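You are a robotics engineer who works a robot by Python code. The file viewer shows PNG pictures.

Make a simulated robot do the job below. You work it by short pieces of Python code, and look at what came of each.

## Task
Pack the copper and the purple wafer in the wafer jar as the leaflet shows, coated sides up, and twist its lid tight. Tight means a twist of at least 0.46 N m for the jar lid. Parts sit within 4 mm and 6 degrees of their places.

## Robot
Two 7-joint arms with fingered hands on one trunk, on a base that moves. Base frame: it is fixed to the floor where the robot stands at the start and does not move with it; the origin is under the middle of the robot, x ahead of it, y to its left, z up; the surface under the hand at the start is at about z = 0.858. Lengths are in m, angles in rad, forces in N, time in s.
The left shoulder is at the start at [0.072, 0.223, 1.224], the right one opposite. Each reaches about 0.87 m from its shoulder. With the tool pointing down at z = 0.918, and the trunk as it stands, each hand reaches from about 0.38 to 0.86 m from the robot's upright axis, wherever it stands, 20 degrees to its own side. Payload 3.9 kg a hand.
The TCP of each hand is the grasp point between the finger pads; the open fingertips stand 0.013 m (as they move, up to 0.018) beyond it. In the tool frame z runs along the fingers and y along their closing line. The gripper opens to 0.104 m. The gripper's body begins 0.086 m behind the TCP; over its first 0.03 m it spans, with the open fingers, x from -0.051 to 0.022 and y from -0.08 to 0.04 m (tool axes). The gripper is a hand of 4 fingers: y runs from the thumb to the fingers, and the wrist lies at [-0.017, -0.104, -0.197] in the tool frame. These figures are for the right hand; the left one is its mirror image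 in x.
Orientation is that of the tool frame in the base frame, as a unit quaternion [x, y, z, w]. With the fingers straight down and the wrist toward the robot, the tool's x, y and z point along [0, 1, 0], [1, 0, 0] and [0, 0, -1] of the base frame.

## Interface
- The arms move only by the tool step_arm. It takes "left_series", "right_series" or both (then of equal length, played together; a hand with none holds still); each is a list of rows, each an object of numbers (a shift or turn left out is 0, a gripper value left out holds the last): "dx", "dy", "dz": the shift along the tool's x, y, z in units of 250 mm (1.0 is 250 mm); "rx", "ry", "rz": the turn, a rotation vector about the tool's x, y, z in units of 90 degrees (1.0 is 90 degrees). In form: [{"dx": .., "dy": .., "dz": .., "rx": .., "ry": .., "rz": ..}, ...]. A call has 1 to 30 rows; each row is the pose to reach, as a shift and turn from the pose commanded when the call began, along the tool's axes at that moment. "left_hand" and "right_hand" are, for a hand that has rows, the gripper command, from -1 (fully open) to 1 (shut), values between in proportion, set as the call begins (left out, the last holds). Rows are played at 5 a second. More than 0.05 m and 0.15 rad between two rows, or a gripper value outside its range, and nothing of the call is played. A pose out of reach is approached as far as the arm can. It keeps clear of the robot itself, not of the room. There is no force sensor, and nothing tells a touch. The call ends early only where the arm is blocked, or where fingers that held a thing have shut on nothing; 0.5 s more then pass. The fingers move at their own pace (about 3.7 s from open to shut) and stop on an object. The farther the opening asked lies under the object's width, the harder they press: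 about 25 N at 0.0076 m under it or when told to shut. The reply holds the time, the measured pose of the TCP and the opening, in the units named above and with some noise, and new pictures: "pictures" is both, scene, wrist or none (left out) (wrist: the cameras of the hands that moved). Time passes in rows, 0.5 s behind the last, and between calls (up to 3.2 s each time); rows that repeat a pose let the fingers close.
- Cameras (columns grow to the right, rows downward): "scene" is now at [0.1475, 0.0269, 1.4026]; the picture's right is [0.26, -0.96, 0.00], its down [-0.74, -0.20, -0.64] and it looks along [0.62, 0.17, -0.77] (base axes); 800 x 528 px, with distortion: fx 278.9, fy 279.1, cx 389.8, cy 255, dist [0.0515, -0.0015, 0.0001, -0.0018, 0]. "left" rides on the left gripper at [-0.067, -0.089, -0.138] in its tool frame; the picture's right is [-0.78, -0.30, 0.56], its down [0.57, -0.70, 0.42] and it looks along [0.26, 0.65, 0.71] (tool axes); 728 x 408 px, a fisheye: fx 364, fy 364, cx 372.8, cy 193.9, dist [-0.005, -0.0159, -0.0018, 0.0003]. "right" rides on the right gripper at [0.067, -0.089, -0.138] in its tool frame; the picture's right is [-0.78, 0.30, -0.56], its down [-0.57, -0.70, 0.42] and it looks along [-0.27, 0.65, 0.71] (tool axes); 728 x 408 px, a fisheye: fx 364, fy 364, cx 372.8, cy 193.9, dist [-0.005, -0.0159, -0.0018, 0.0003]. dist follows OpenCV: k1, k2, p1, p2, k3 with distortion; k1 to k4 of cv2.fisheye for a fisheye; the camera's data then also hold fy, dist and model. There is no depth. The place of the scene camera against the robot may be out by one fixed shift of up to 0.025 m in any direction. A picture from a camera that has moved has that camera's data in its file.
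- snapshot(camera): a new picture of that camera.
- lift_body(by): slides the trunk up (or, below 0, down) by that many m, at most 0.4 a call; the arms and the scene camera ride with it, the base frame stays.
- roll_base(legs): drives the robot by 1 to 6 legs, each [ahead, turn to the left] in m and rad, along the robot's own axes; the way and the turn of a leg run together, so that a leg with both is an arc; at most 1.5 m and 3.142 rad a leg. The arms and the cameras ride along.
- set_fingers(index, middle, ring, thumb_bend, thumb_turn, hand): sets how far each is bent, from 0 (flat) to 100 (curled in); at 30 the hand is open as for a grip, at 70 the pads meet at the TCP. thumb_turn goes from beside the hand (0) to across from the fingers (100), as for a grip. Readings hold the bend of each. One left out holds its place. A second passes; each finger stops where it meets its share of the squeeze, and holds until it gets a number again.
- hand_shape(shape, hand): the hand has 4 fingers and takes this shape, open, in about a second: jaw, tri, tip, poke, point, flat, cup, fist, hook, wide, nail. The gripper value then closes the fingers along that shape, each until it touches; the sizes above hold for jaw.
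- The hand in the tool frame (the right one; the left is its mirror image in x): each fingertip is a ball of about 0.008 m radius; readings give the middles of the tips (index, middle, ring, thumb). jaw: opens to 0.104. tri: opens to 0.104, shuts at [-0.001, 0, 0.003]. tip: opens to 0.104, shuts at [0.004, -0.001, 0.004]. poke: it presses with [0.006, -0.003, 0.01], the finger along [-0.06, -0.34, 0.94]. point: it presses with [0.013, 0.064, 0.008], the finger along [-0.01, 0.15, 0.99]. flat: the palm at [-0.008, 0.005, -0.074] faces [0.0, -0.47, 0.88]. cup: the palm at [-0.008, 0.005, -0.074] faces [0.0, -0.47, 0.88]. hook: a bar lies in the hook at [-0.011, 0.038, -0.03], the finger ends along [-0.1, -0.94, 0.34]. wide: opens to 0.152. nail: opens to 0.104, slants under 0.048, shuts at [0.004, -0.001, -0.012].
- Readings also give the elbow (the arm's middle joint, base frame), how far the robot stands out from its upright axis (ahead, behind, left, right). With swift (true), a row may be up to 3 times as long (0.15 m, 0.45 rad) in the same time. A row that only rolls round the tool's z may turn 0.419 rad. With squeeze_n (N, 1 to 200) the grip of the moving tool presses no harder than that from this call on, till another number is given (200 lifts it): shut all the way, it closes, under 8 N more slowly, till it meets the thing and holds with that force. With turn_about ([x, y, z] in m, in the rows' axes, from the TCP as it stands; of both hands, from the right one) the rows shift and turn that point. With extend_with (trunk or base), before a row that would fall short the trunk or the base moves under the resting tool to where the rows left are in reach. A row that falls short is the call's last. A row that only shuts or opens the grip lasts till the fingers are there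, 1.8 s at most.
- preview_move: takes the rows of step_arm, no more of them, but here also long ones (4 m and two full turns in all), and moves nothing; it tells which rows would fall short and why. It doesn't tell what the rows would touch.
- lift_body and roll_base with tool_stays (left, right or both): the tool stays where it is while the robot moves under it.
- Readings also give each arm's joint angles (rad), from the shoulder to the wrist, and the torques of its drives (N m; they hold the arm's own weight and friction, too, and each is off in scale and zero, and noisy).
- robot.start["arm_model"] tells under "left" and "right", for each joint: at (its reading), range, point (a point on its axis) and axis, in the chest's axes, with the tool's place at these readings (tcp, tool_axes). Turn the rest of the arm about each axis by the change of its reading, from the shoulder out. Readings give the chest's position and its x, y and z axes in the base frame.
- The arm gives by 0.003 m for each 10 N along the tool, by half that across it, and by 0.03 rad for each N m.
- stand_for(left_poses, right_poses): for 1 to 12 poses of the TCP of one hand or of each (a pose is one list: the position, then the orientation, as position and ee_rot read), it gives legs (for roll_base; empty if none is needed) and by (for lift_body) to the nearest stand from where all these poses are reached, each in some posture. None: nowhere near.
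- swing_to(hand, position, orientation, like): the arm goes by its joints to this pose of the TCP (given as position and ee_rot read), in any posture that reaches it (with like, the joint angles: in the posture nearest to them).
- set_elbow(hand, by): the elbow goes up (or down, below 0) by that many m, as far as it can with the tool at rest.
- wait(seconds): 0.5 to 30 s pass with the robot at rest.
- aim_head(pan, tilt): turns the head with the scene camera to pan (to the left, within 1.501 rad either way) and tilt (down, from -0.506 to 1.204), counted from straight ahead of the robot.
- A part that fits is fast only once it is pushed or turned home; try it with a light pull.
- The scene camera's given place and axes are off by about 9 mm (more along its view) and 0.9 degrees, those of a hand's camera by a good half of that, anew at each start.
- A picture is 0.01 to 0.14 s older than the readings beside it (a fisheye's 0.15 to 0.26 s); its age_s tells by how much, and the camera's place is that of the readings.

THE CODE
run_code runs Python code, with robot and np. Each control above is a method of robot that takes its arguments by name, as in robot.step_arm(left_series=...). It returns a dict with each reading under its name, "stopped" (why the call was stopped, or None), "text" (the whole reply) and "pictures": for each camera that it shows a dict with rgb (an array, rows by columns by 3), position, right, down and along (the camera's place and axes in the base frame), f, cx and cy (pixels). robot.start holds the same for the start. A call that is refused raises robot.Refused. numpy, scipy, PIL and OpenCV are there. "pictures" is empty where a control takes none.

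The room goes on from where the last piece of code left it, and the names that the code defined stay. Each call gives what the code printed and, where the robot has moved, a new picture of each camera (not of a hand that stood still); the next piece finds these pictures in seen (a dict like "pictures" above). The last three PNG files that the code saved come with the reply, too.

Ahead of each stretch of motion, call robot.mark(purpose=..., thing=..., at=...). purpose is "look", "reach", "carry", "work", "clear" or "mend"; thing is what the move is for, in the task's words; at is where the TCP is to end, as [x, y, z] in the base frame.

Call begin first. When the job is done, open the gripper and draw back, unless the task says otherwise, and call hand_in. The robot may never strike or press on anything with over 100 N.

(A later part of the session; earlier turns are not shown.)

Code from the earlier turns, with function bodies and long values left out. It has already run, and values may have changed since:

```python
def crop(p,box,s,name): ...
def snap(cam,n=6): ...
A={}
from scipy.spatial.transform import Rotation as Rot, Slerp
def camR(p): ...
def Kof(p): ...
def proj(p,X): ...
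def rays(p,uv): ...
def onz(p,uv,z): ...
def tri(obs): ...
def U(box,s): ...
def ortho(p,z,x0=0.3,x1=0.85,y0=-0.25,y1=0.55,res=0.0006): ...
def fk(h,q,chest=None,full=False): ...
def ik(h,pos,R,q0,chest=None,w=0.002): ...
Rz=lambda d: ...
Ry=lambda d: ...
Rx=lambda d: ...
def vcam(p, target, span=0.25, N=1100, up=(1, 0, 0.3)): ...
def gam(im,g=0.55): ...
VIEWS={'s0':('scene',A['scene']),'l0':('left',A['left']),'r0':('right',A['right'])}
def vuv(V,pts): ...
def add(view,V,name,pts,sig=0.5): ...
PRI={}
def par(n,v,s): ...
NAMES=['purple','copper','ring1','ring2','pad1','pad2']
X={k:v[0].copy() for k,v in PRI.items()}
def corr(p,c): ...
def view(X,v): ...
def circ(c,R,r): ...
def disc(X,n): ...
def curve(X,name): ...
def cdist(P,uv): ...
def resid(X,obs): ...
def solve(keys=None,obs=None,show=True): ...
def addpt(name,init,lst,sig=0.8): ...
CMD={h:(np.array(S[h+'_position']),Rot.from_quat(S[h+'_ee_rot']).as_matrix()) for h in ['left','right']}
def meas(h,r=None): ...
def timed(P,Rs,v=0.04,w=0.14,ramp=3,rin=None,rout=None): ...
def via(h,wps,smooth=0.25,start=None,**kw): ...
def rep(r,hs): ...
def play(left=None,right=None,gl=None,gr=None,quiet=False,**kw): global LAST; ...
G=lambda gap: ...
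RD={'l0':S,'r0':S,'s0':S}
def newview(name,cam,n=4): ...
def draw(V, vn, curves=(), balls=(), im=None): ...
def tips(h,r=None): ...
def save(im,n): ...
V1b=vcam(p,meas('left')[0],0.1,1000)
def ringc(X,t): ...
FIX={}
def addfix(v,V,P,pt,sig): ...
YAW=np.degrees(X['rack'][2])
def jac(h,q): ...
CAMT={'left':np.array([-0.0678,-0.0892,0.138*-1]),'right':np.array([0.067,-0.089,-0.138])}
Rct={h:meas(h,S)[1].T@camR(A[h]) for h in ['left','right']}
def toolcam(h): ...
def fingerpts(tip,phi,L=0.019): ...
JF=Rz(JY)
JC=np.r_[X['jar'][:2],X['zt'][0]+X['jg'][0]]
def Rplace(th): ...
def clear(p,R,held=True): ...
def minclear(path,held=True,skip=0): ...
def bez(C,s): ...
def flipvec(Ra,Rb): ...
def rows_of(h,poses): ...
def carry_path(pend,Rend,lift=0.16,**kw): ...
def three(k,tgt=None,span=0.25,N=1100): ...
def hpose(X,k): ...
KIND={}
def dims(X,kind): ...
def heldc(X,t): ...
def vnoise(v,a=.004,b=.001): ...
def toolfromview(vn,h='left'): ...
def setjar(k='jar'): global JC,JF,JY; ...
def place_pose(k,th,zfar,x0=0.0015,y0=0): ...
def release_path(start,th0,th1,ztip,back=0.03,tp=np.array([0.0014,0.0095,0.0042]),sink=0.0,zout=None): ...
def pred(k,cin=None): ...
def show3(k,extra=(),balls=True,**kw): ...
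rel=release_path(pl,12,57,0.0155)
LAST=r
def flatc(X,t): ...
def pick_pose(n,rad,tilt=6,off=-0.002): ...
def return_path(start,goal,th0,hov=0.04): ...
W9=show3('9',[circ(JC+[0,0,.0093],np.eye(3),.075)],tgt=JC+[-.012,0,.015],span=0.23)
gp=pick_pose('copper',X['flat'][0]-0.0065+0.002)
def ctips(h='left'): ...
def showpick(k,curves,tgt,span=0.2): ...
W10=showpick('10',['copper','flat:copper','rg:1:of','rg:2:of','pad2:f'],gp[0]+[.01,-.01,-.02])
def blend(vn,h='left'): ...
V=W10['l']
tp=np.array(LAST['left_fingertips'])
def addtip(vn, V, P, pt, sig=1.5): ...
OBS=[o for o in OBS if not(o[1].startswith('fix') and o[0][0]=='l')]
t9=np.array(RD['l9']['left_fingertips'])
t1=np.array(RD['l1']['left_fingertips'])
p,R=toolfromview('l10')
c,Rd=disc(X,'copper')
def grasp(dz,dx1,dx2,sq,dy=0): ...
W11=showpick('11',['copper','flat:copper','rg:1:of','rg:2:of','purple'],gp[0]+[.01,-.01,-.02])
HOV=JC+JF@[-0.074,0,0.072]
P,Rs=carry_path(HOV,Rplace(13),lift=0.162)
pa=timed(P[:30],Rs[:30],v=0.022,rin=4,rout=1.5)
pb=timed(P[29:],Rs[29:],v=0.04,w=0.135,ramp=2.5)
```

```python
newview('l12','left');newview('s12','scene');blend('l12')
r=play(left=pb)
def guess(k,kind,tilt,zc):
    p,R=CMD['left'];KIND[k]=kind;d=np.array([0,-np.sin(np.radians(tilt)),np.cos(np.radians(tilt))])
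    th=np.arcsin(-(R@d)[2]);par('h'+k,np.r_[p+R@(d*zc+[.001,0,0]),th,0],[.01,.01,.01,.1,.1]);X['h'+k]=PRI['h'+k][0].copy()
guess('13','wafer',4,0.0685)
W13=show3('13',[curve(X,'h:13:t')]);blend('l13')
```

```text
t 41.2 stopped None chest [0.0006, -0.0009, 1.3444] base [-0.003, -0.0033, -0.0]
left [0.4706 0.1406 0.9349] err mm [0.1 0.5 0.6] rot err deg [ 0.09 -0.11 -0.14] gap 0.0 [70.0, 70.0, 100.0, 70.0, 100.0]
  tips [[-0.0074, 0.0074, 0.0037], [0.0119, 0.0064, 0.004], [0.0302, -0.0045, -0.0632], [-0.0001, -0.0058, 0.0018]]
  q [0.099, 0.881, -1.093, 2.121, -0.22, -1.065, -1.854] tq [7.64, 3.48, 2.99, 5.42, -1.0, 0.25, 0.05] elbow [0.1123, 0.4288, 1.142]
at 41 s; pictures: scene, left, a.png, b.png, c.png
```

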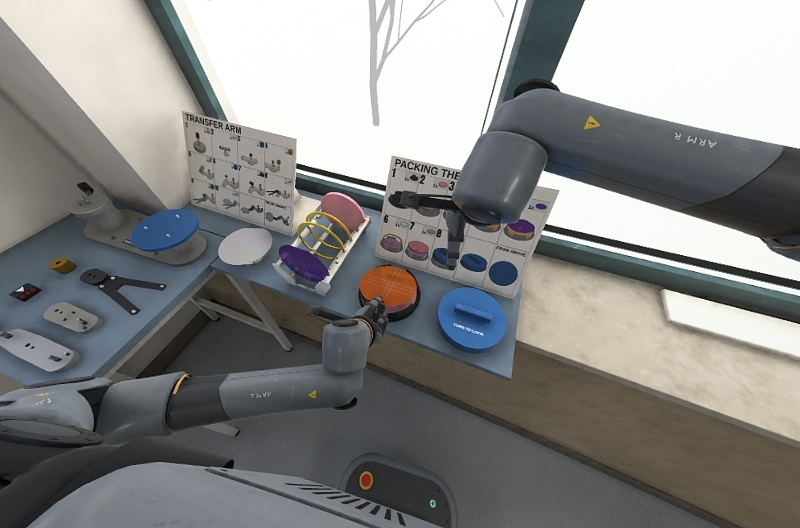

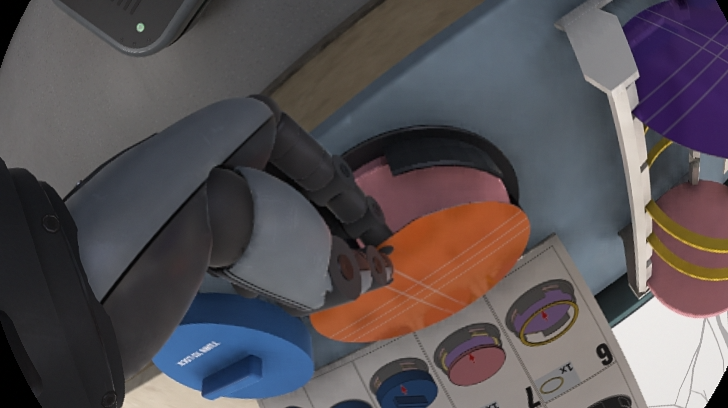

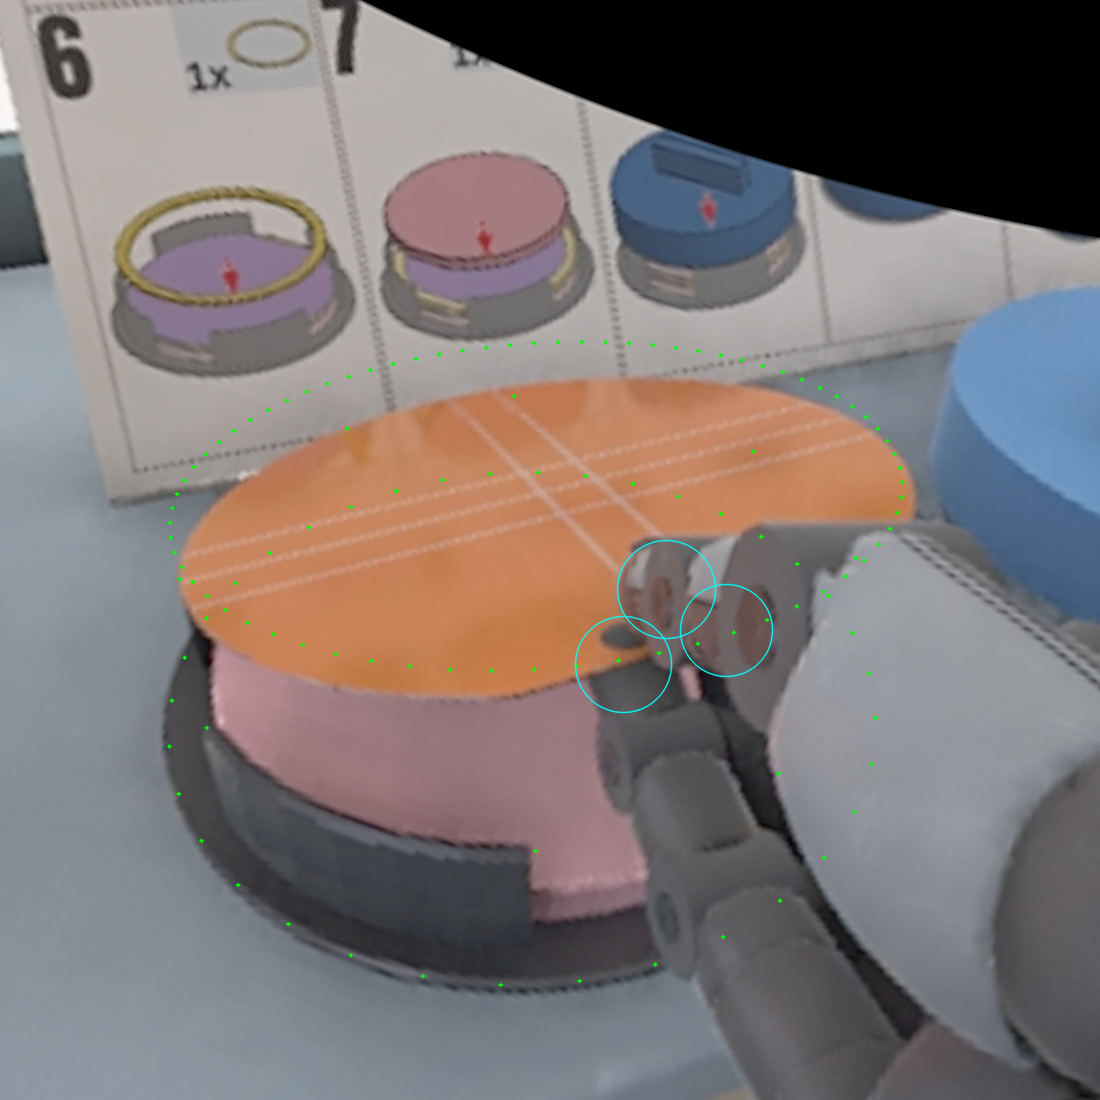

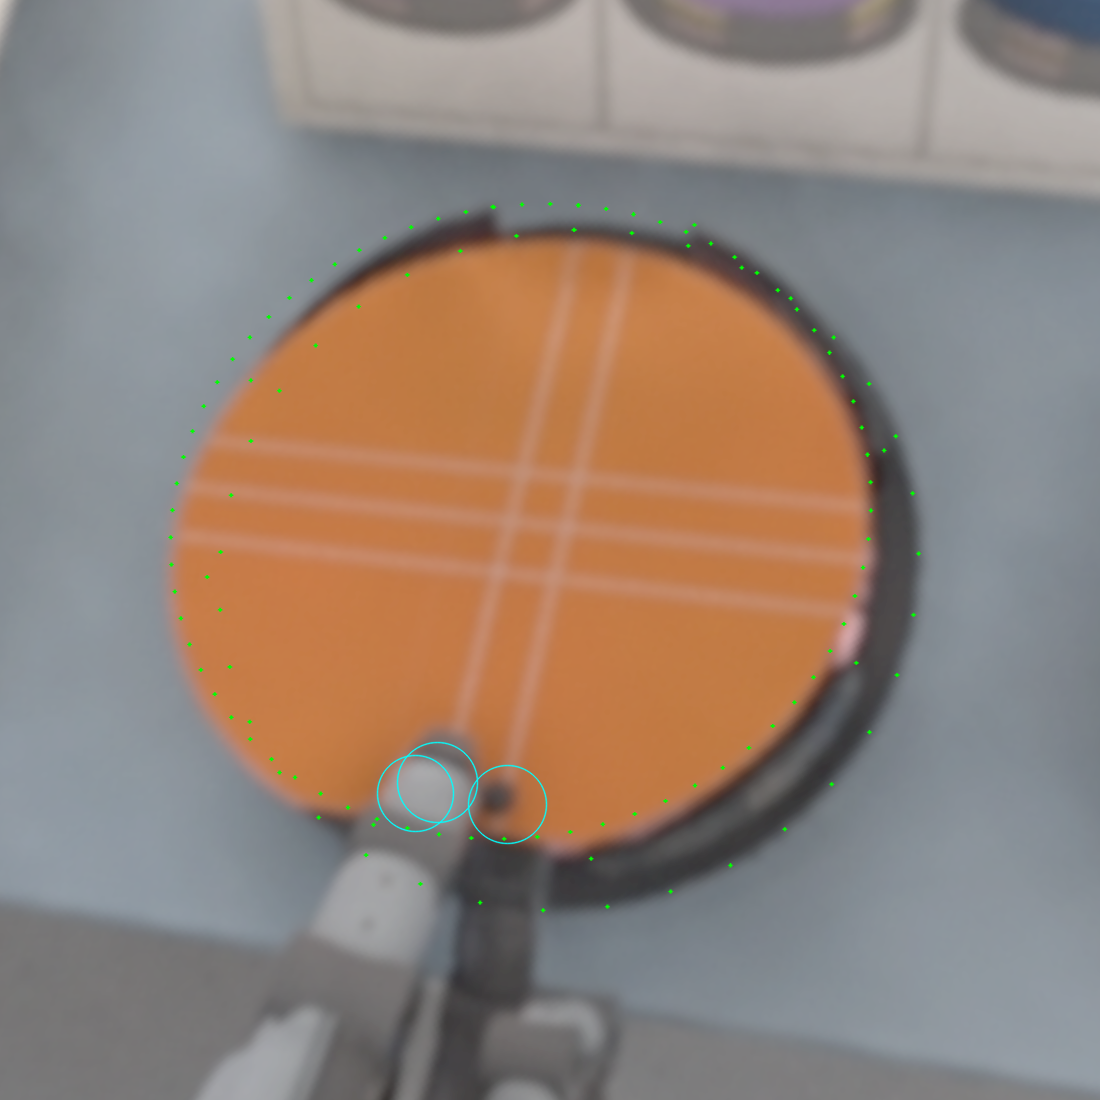

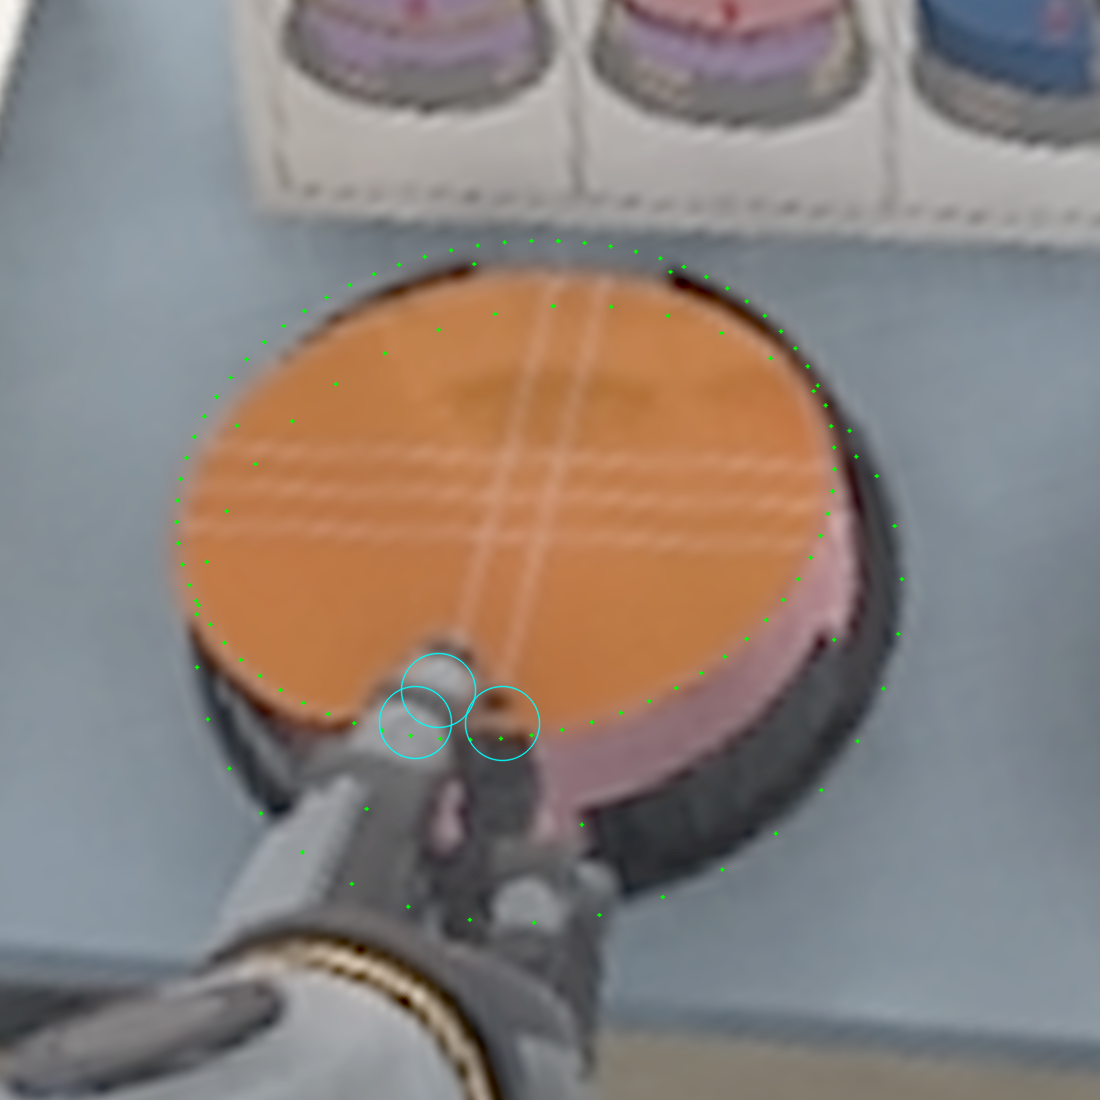

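```python
vnoise('r13',.002,.001);vnoise('s13',.001,.0005)
n0=len(OBS)
V=W13['l']
add('l13',V,'h:13:t',[(178,578),(210,505),(290,449),(400,408),(520,385),(650,378),(780,391),(870,428),(916,495),(215,642),(300,680),(420,699),(490,697)])
add('l13',V,'jar:b0',[(215,868),(290,931),(400,976),(520,992),(640,977)],.8)
add('l13',V,'jar:bf',[(180,655),(165,725)],.8);add('l13',V,'jar:it',[(260,773),(320,804),(420,836),(500,845)],.7);add('l13',V,'jar:it:3',[(531,846)])
V=W13['r']
add('r13',V,'h:13:t',[(166,580),(200,445),(270,350),(400,266),(560,236),(690,258),(790,322),(855,425),(872,520),(800,722),(700,808),(200,715),(265,783)],.7)
add('r13',V,'jar:b0',[(570,908),(700,879),(825,787),(902,660)],.7);add('r13',V,'jar:bf',[(920,540),(900,440),(590,222)],.7);add('r13',V,'jar:ot:0',[(493,207)],.8)
V=W13['s']
add('s13',V,'h:13:t',[(168,545),(215,420),(300,342),(430,287),(560,270),(680,290),(775,350),(828,450),(800,585),(700,682),(250,692)],.6)
add('s13',V,'jar:b0',[(690,880),(800,800),(875,700)],.6);add('s13',V,'jar:bf',[(902,580),(885,490)],.6)
solve(keys=['h13','v_l13','v_r13','v_s13'],obs=OBS[n0:],show=2)
c,Rd=hpose(X,'13');print(JF.T@(c-JC));p,R=toolfromview('l13');print((p-CMD['left'][0])*1e3,R.T@(c-p),R.T@Rd)
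for th in [6,8,10]: pl=place_pose('13',th,0.0095)
```

```text
h13 [ 0.5319  0.1316  0.9204  0.2178 -0.0313] +- [0.0005 0.0003 0.0006 0.0035 0.004 ]
v_l13 [-0.0044  0.003  -0.0011 -0.0005  0.0002  0.0004] +- [0.0022 0.0023 0.0027 0.0005 0.0005 0.0006]
v_r13 [-0.0008 -0.0002 -0.0005 -0.0016  0.0002  0.0015] +- [0.0017 0.0017 0.0019 0.0008 0.0007 0.0009]
v_s13 [-0.0014 -0.     -0.     -0.      0.0004  0.    ] +- [0.0008 0.0007 0.001  0.0004 0.0005 0.0005]
rms 0.8609800704564698
[-0.0119 -0.0009  0.0581]
[-1.0067 -0.3562  1.2138] [0.0002 0.0008 0.0648] [[-0.0021 -0.9995 -0.0323]
 [-0.0057  0.0323 -0.9995]
 [ 1.     -0.0019 -0.0058]]
cin [ 0.0009 -0.0004  0.0636] disc normal [0.0955 0.0313 0.9949] tip centre in jar [-0.0587 -0.0014  0.0164]
cin [ 0.0009 -0.0004  0.0636] disc normal [0.1301 0.0313 0.991 ] tip centre in jar [-0.0587 -0.0014  0.021 ]
cin [ 0.0009 -0.0004  0.0636] disc normal [0.1646 0.0313 0.9859] tip centre in jar [-0.0586 -0.0014  0.0256]
at 41 s; pictures: none, as the robot has not moved
```

```python
def lower(k,th,zfar,**kw):
    global pl,CINk,RINk
    c,Rd=hpose(X,k);p,R=CMD['left'];CINk=R.T@(c-p);RINk=R.T@Rd
    pl=place_pose(k,th,zfar,**kw)
    down=via('left',[(pl[0]+JF@[-.003,0,.02],pl[1]),(pl[0]+JF@[-.001,0,.009],pl[1]),pl],v=0.007,w=0.05,ramp=2)
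    play(left=down)
    r_,t=dims(X,KIND[k]);return circ(pl[0]+pl[1]@(CINk+RINk[:,2]*t/2),pl[1]@RINk,r_)
cv_=lower('13',14.8,0.0097,x0=0.0022,y0=-0.0002)
W14=show3('14',[cv_],tgt=JC+[-.012,0,.015],span=0.23)
```

```text
cin [ 0.0009 -0.0004  0.0636] disc normal [0.2465 0.0313 0.9686] tip centre in jar [-0.0574 -0.0016  0.0369]
t 42.6 stopped None chest [0.0007, -0.0008, 1.3444] base [-0.003, -0.0033, -0.0]
left [0.4831 0.137  0.9065] err mm [-1.9 -2.  -0.3] rot err deg [-0.18  0.24 -0.17] gap 0.0 [70.0, 70.0, 100.0, 70.0, 100.0]
  tips [[-0.0074, 0.0074, 0.0037], [0.0119, 0.0064, 0.004], [0.0302, -0.0045, -0.0632], [-0.0001, -0.0058, 0.0018]]
  q [0.143, 0.834, -1.107, 2.016, -0.169, -1.026, -1.864] tq [8.5, 2.71, 3.33, 5.63, -1.05, 0.31, 0.02] elbow [0.1218, 0.419, 1.1342]
at 43 s; pictures: scene, left, a.png, b.png, c.png
```

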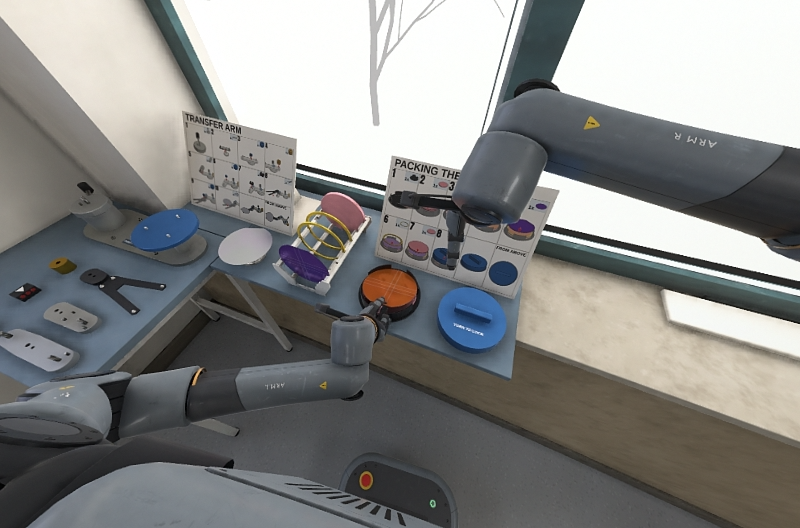

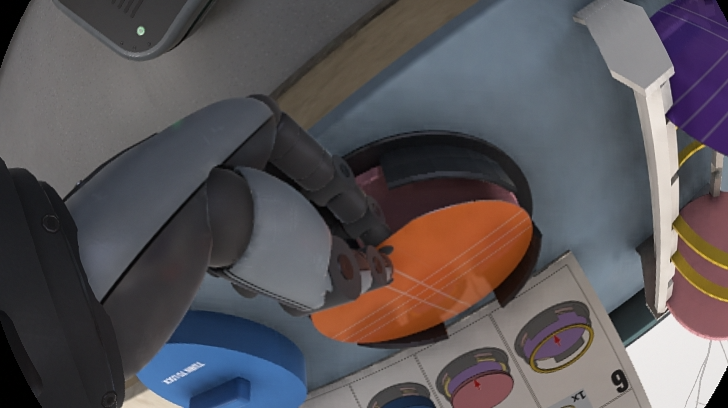

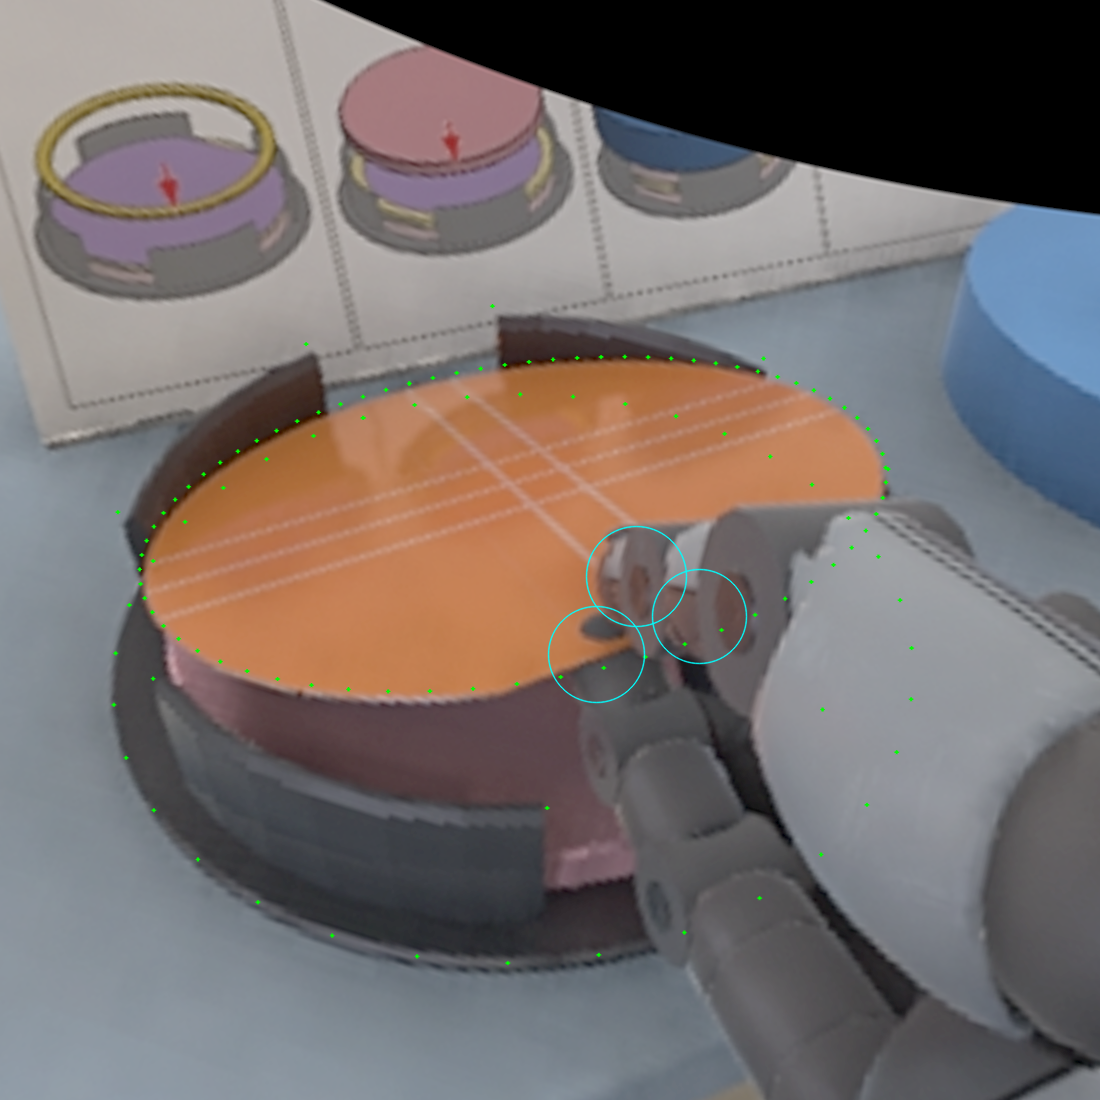

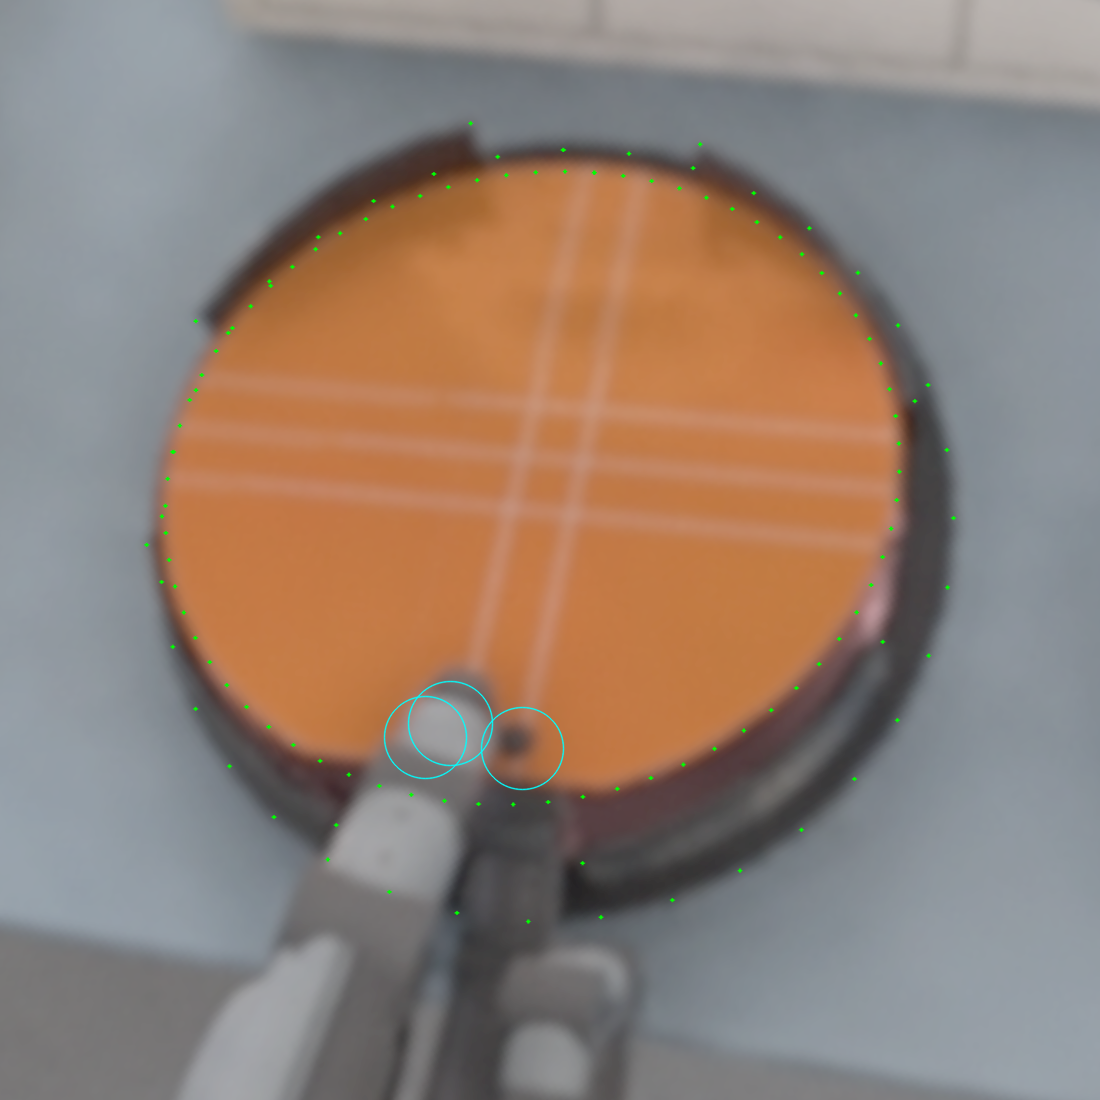

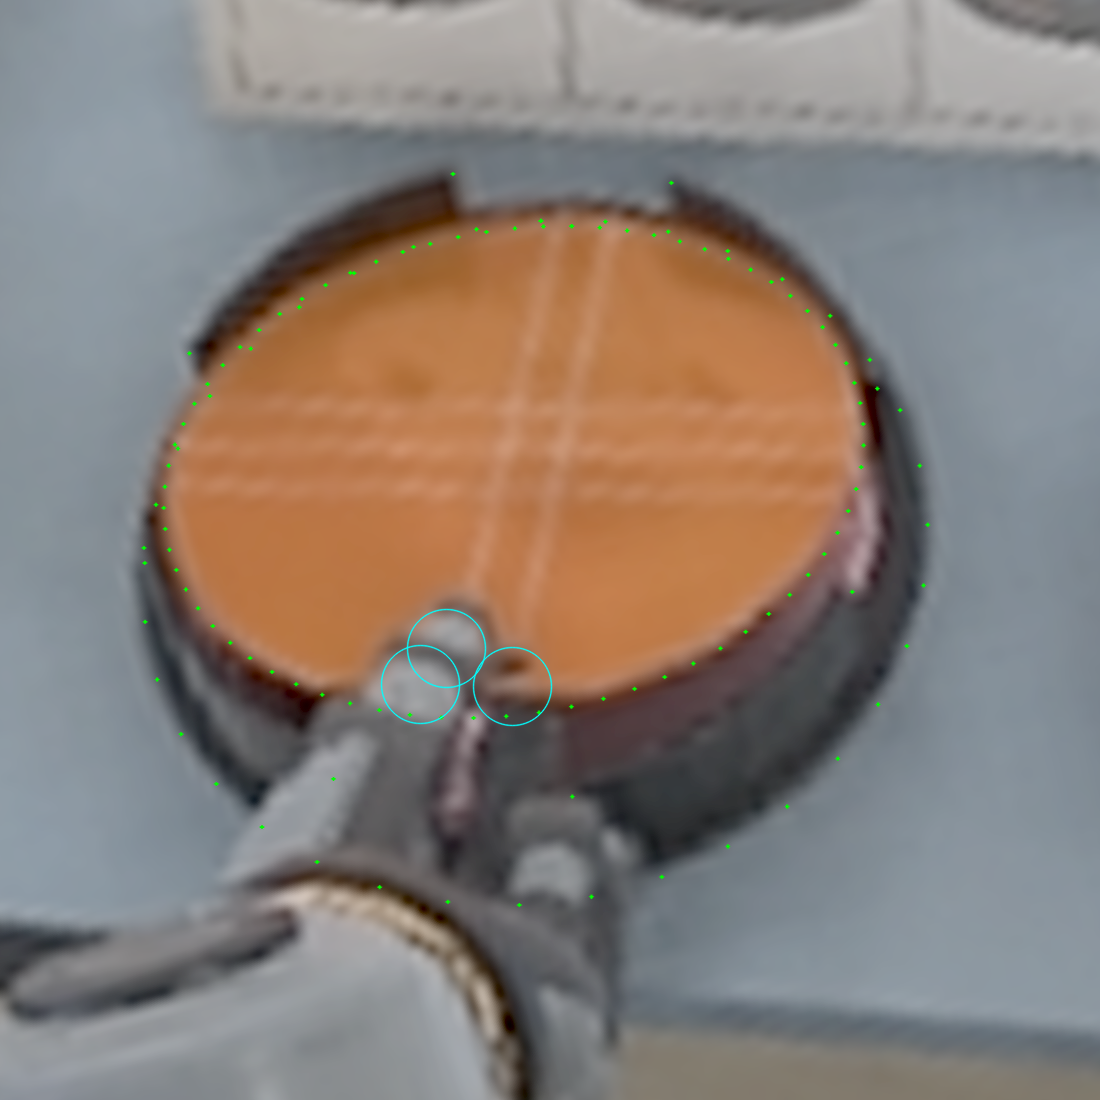

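```python
def release(name,th0,ztip,thumb,tp,sink=0.0035,th1=58,back=0.03):
    global LAST,rel
    rel=release_path(CMD['left'],th0,th1,ztip,tp=np.array(tp),sink=sink,back=back)
    robot.mark(purpose='clear',thing=name,at=list(map(float,rel[-1][0])))
    LAST=robot.set_fingers(thumb_bend=thumb,hand='left');rep(LAST,['left'])
    return play(left=rel)
r=release('copper wafer',14.8,0.0235,52,[0.002,0.0068,0.0037])
W15=show3('15',[circ(JC+[0,0,.01],np.eye(3),.075)],tgt=JC+[-.012,0,.015],span=0.23)
```

```text
t 43.9 stopped None chest [0.0006, -0.0009, 1.3444] base [-0.003, -0.0033, -0.0]
left [0.4831 0.1369 0.9069] err mm [-1.9 -2.1  0.1] rot err deg [-0.18  0.24 -0.17] gap 0.0239 [70.0, 70.0, 100.0, 56.0, 100.0]
  tips [[-0.0074, 0.0074, 0.0037], [0.0111, 0.0068, 0.0022], [0.0302, -0.0045, -0.0632], [0.0037, -0.0303, 0.0025]]
  q [0.143, 0.834, -1.105, 2.016, -0.169, -1.026, -1.864] tq [8.45, 3.2, 3.41, 5.21, -0.99, 0.19, 0.02] elbow [0.1245, 0.4188, 1.1346]
t 47.7 stopped None chest [0.0004, -0.0008, 1.3442] base [-0.003, -0.0033, -0.0]
left [0.4551 0.1421 0.8894] err mm [-0.5 -0.6  0.4] rot err deg [-0.12 -0.24 -0.14] gap 0.0252 [70.0, 70.0, 100.0, 60.0, 100.0]
  tips [[-0.0074, 0.0074, 0.0037], [0.0111, 0.0068, 0.0022], [0.0302, -0.0045, -0.0632], [0.0036, -0.0309, 0.0029]]
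  q [0.447, 0.763, -0.993, 1.974, 0.846, -1.574, -2.166] tq [12.64, 2.78, 4.39, 4.23, -0.65, -0.1, 0.12] elbow [0.2116, 0.3967, 1.1525]
at 48 s; pictures: scene, left, a.png, b.png, c.png
```

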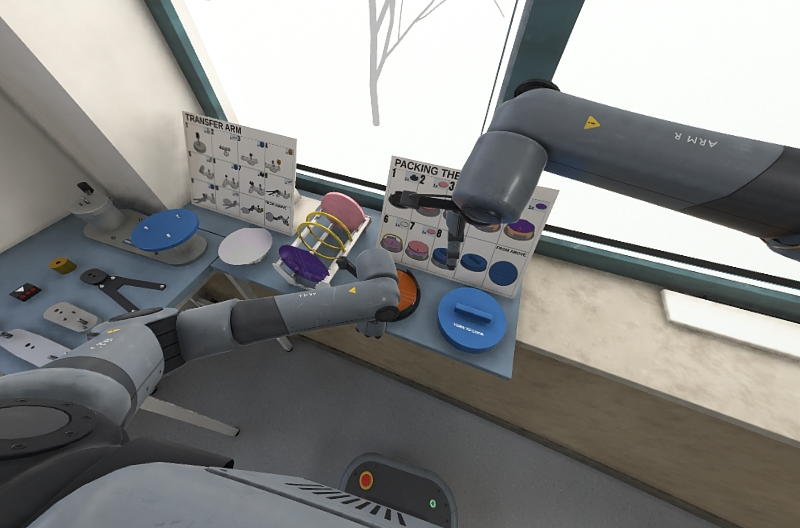

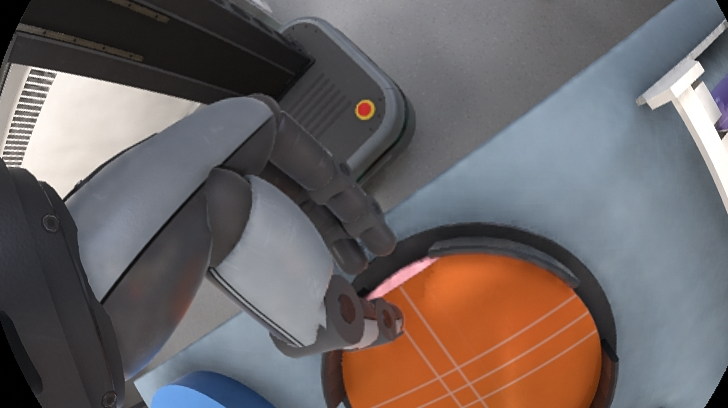

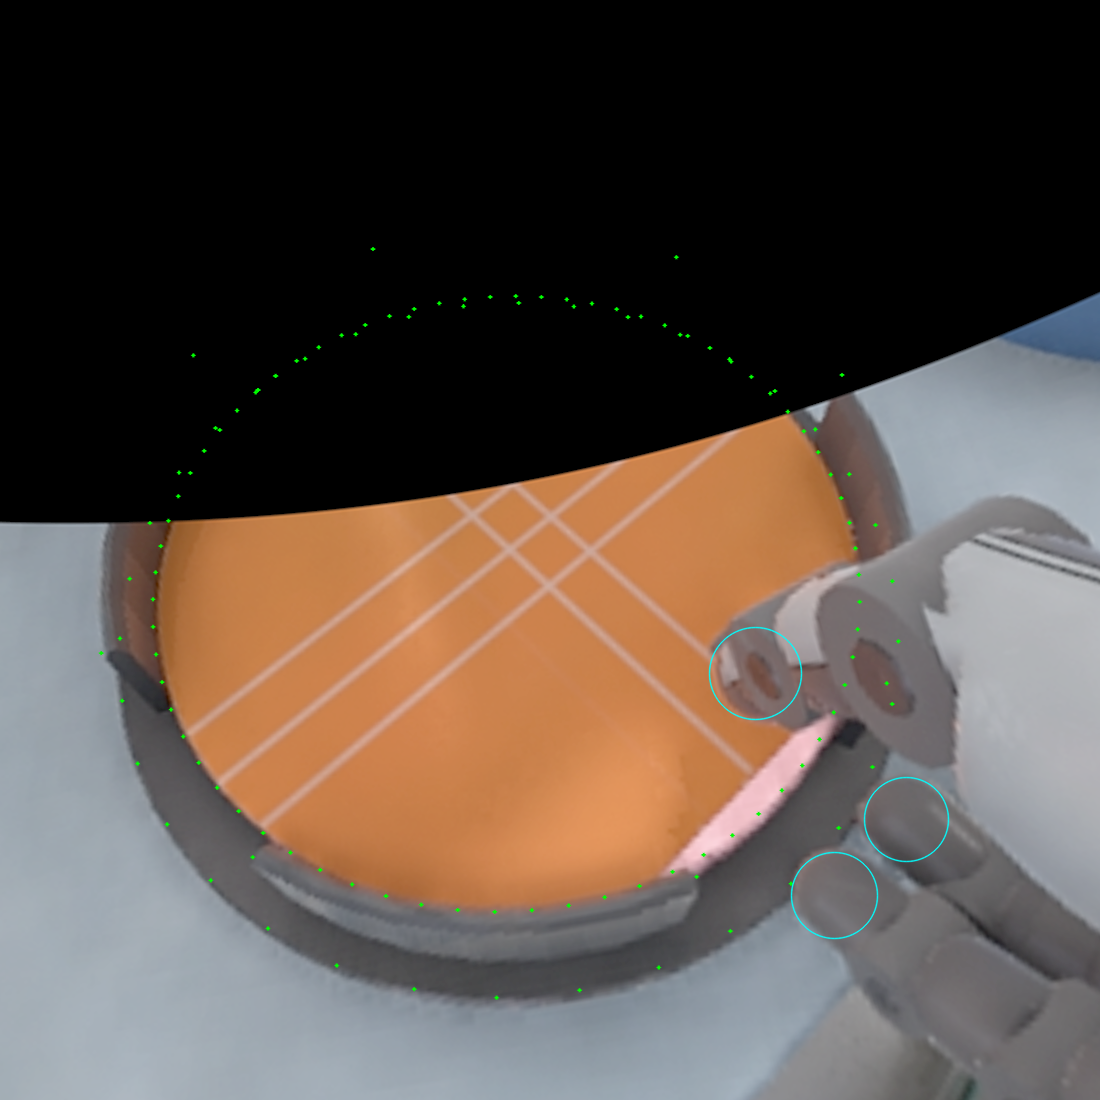

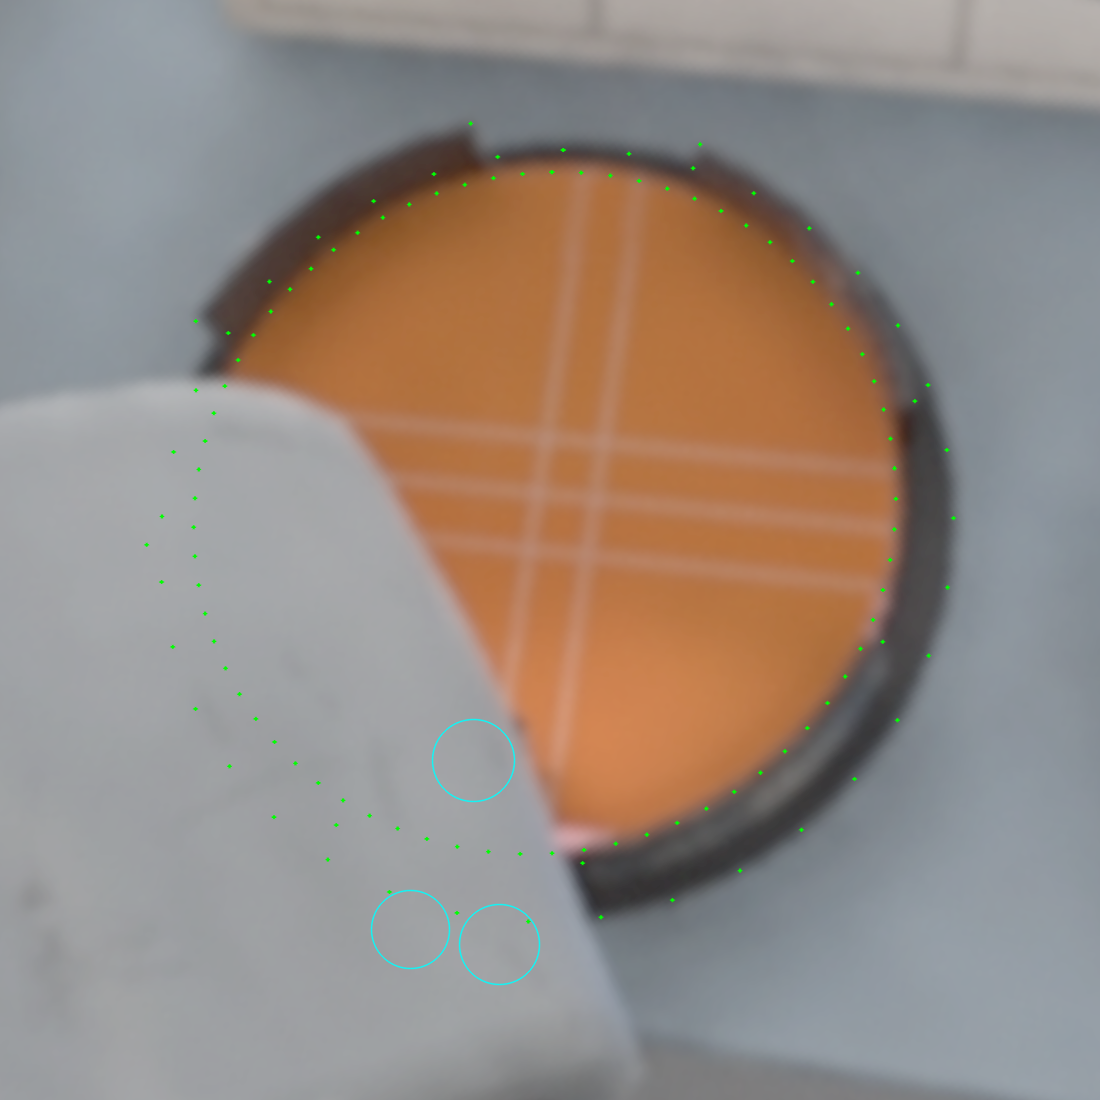

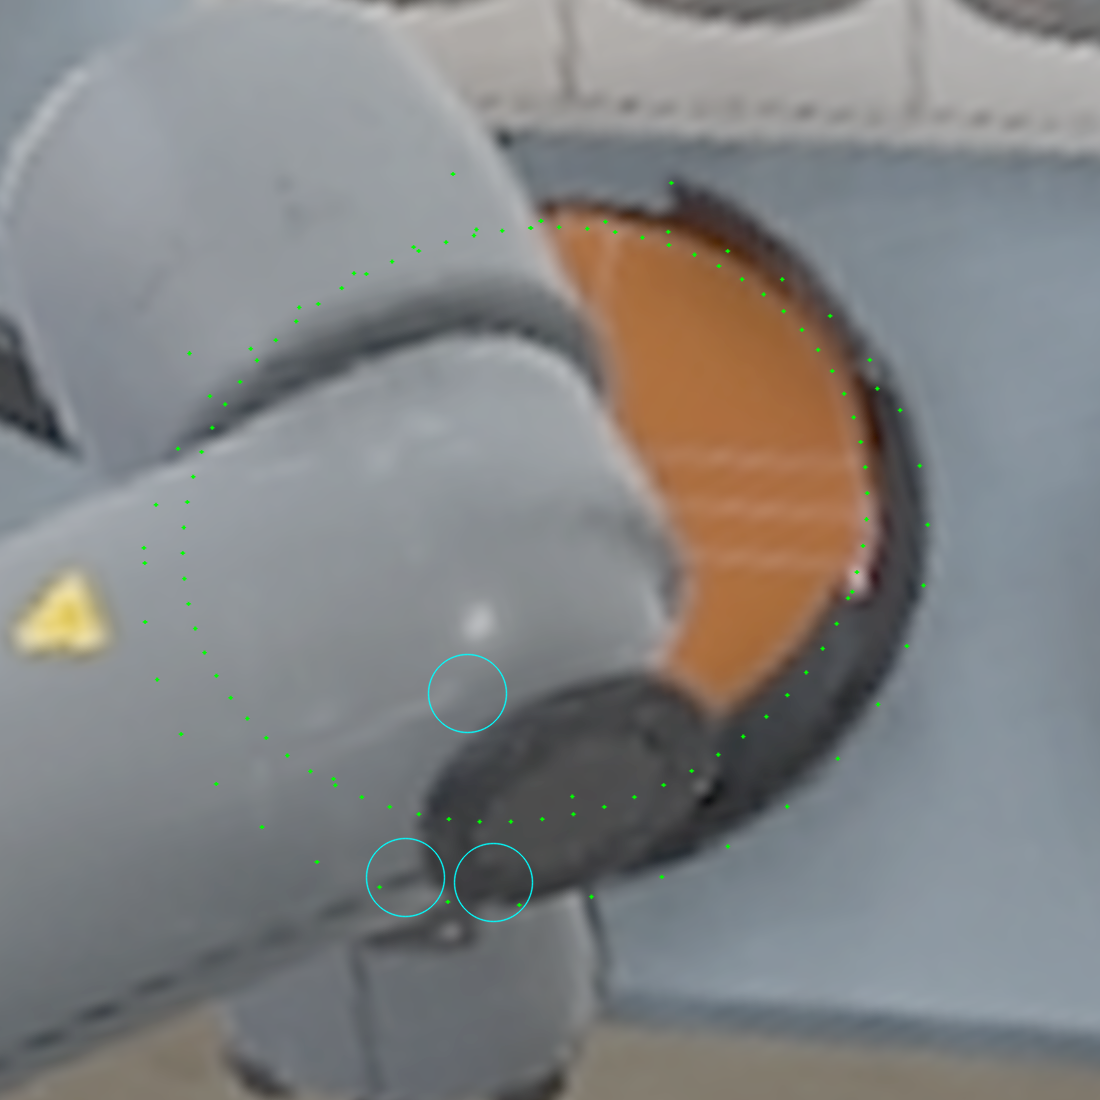

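```python
def onplane(vn,V,pts,c,R):
    p=view(X,vn);v=rays(p,vuv(V,pts));t=((c-p['position'])@R[:,2])/(v@R[:,2]);return (p['position']+v*t[:,None]-c)@R
c,Rd=hpose(X,'13');print(onplane('l13',W13['l'],[(622,637),(600,637),(520,691),(590,673),(640,659)],c,Rd))
print(onplane('r13',W13['r'],[(497,797)],c,Rd));p,R=toolfromview('l13');print('tips',(np.array(RD['l13']['left_fingertips'])@R.T+p-c)@Rd)
n0=len(OBS);vnoise('l11')
V=W11['l']
add('l11',V,'flat:purple',[(260,713),(420,727),(580,740)])
add('l11',V,'purple',[(175,725),(130,775),(300,932),(480,990),(600,1014),(700,1024),(840,1020),(942,950),(880,863),(780,803),(680,760)])
add('l11',V,'rg:1:ob',[(600,283),(700,299),(800,347),(880,412)]);add('l11',V,'rg:1:if',[(600,329),(700,349),(790,392),(860,452)])
add('l11',V,'rg:2:ob',[(600,141),(700,152),(800,197),(880,265)]);add('l11',V,'rg:2:if',[(600,184),(700,197),(790,238),(860,302)])
solve(keys=['v_l11'],obs=OBS[n0:],show=2)
c,Rd=disc(X,'copper');print(onplane('l11',V,[(522,512),(543,516),(560,488),(640,486),(780,537),(900,628),(860,815),(222,600),(250,682)],c,Rd))
p,R=toolfromview('l11');print(p,'tips',(np.array(RD['l11']['left_fingertips'])@R.T+p-c)@Rd)
print(onplane('l10',W10['l'],[(560,495),(640,499),(780,554),(860,795),(212,590),(240,662)],c,Rd))
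a=vcam(VIEWS['l11'][1],p,0.05,700);p2,_=toolfromview('l12');b=vcam(VIEWS['l12'][1],p2,0.05,700)
save(np.hstack([gam(a['rgb']),gam(b['rgb'])]),'a')
save(np.hstack([W10['s']['rgb'],W11['s']['rgb']]),'b')
```

```text
[[-0.0609  0.0084  0.    ]
 [-0.059   0.0115  0.    ]
 [-0.0671  0.0281  0.    ]
 [-0.0679  0.0169 -0.    ]
 [-0.0682  0.0086 -0.    ]]
[[-0.0612 -0.0099 -0.    ]]
tips [[-0.0611  0.008  -0.006 ]
 [-0.0609 -0.0113 -0.0056]
 [-0.128  -0.0299  0.005 ]
 [-0.063   0.0003  0.007 ]]
v_l11 [ 0.0034  0.0017 -0.0008  0.0003  0.0006  0.0007] +- [0.0015 0.0025 0.0027 0.0006 0.0004 0.0002]
rms 1.2509567894079268
[[-0.0086  0.0654 -0.    ]
 [-0.012   0.0644  0.    ]
 [-0.0166  0.0715 -0.    ]
 [-0.0295  0.0719 -0.    ]
 [-0.0498  0.0596  0.    ]
 [-0.0682  0.0347 -0.    ]
 [-0.0612 -0.0442 -0.    ]
 [ 0.0645  0.0357 -0.    ]
 [ 0.0757  0.0011  0.    ]]
[0.5663 0.3559 1.0104] tips [[-0.0078  0.0635  0.0053]
 [ 0.0105  0.0645  0.0056]
 [ 0.0299  0.123  -0.0137]
 [-0.0009  0.0647 -0.0062]]
[[-0.0152  0.0701  0.    ]
 [-0.0282  0.0697 -0.    ]
 [-0.0492  0.0558 -0.    ]
 [-0.0622 -0.0421  0.    ]
 [ 0.0674  0.0327  0.    ]
 [ 0.0765  0.0002  0.    ]]
at 48 s; pictures: a.png, b.png
```

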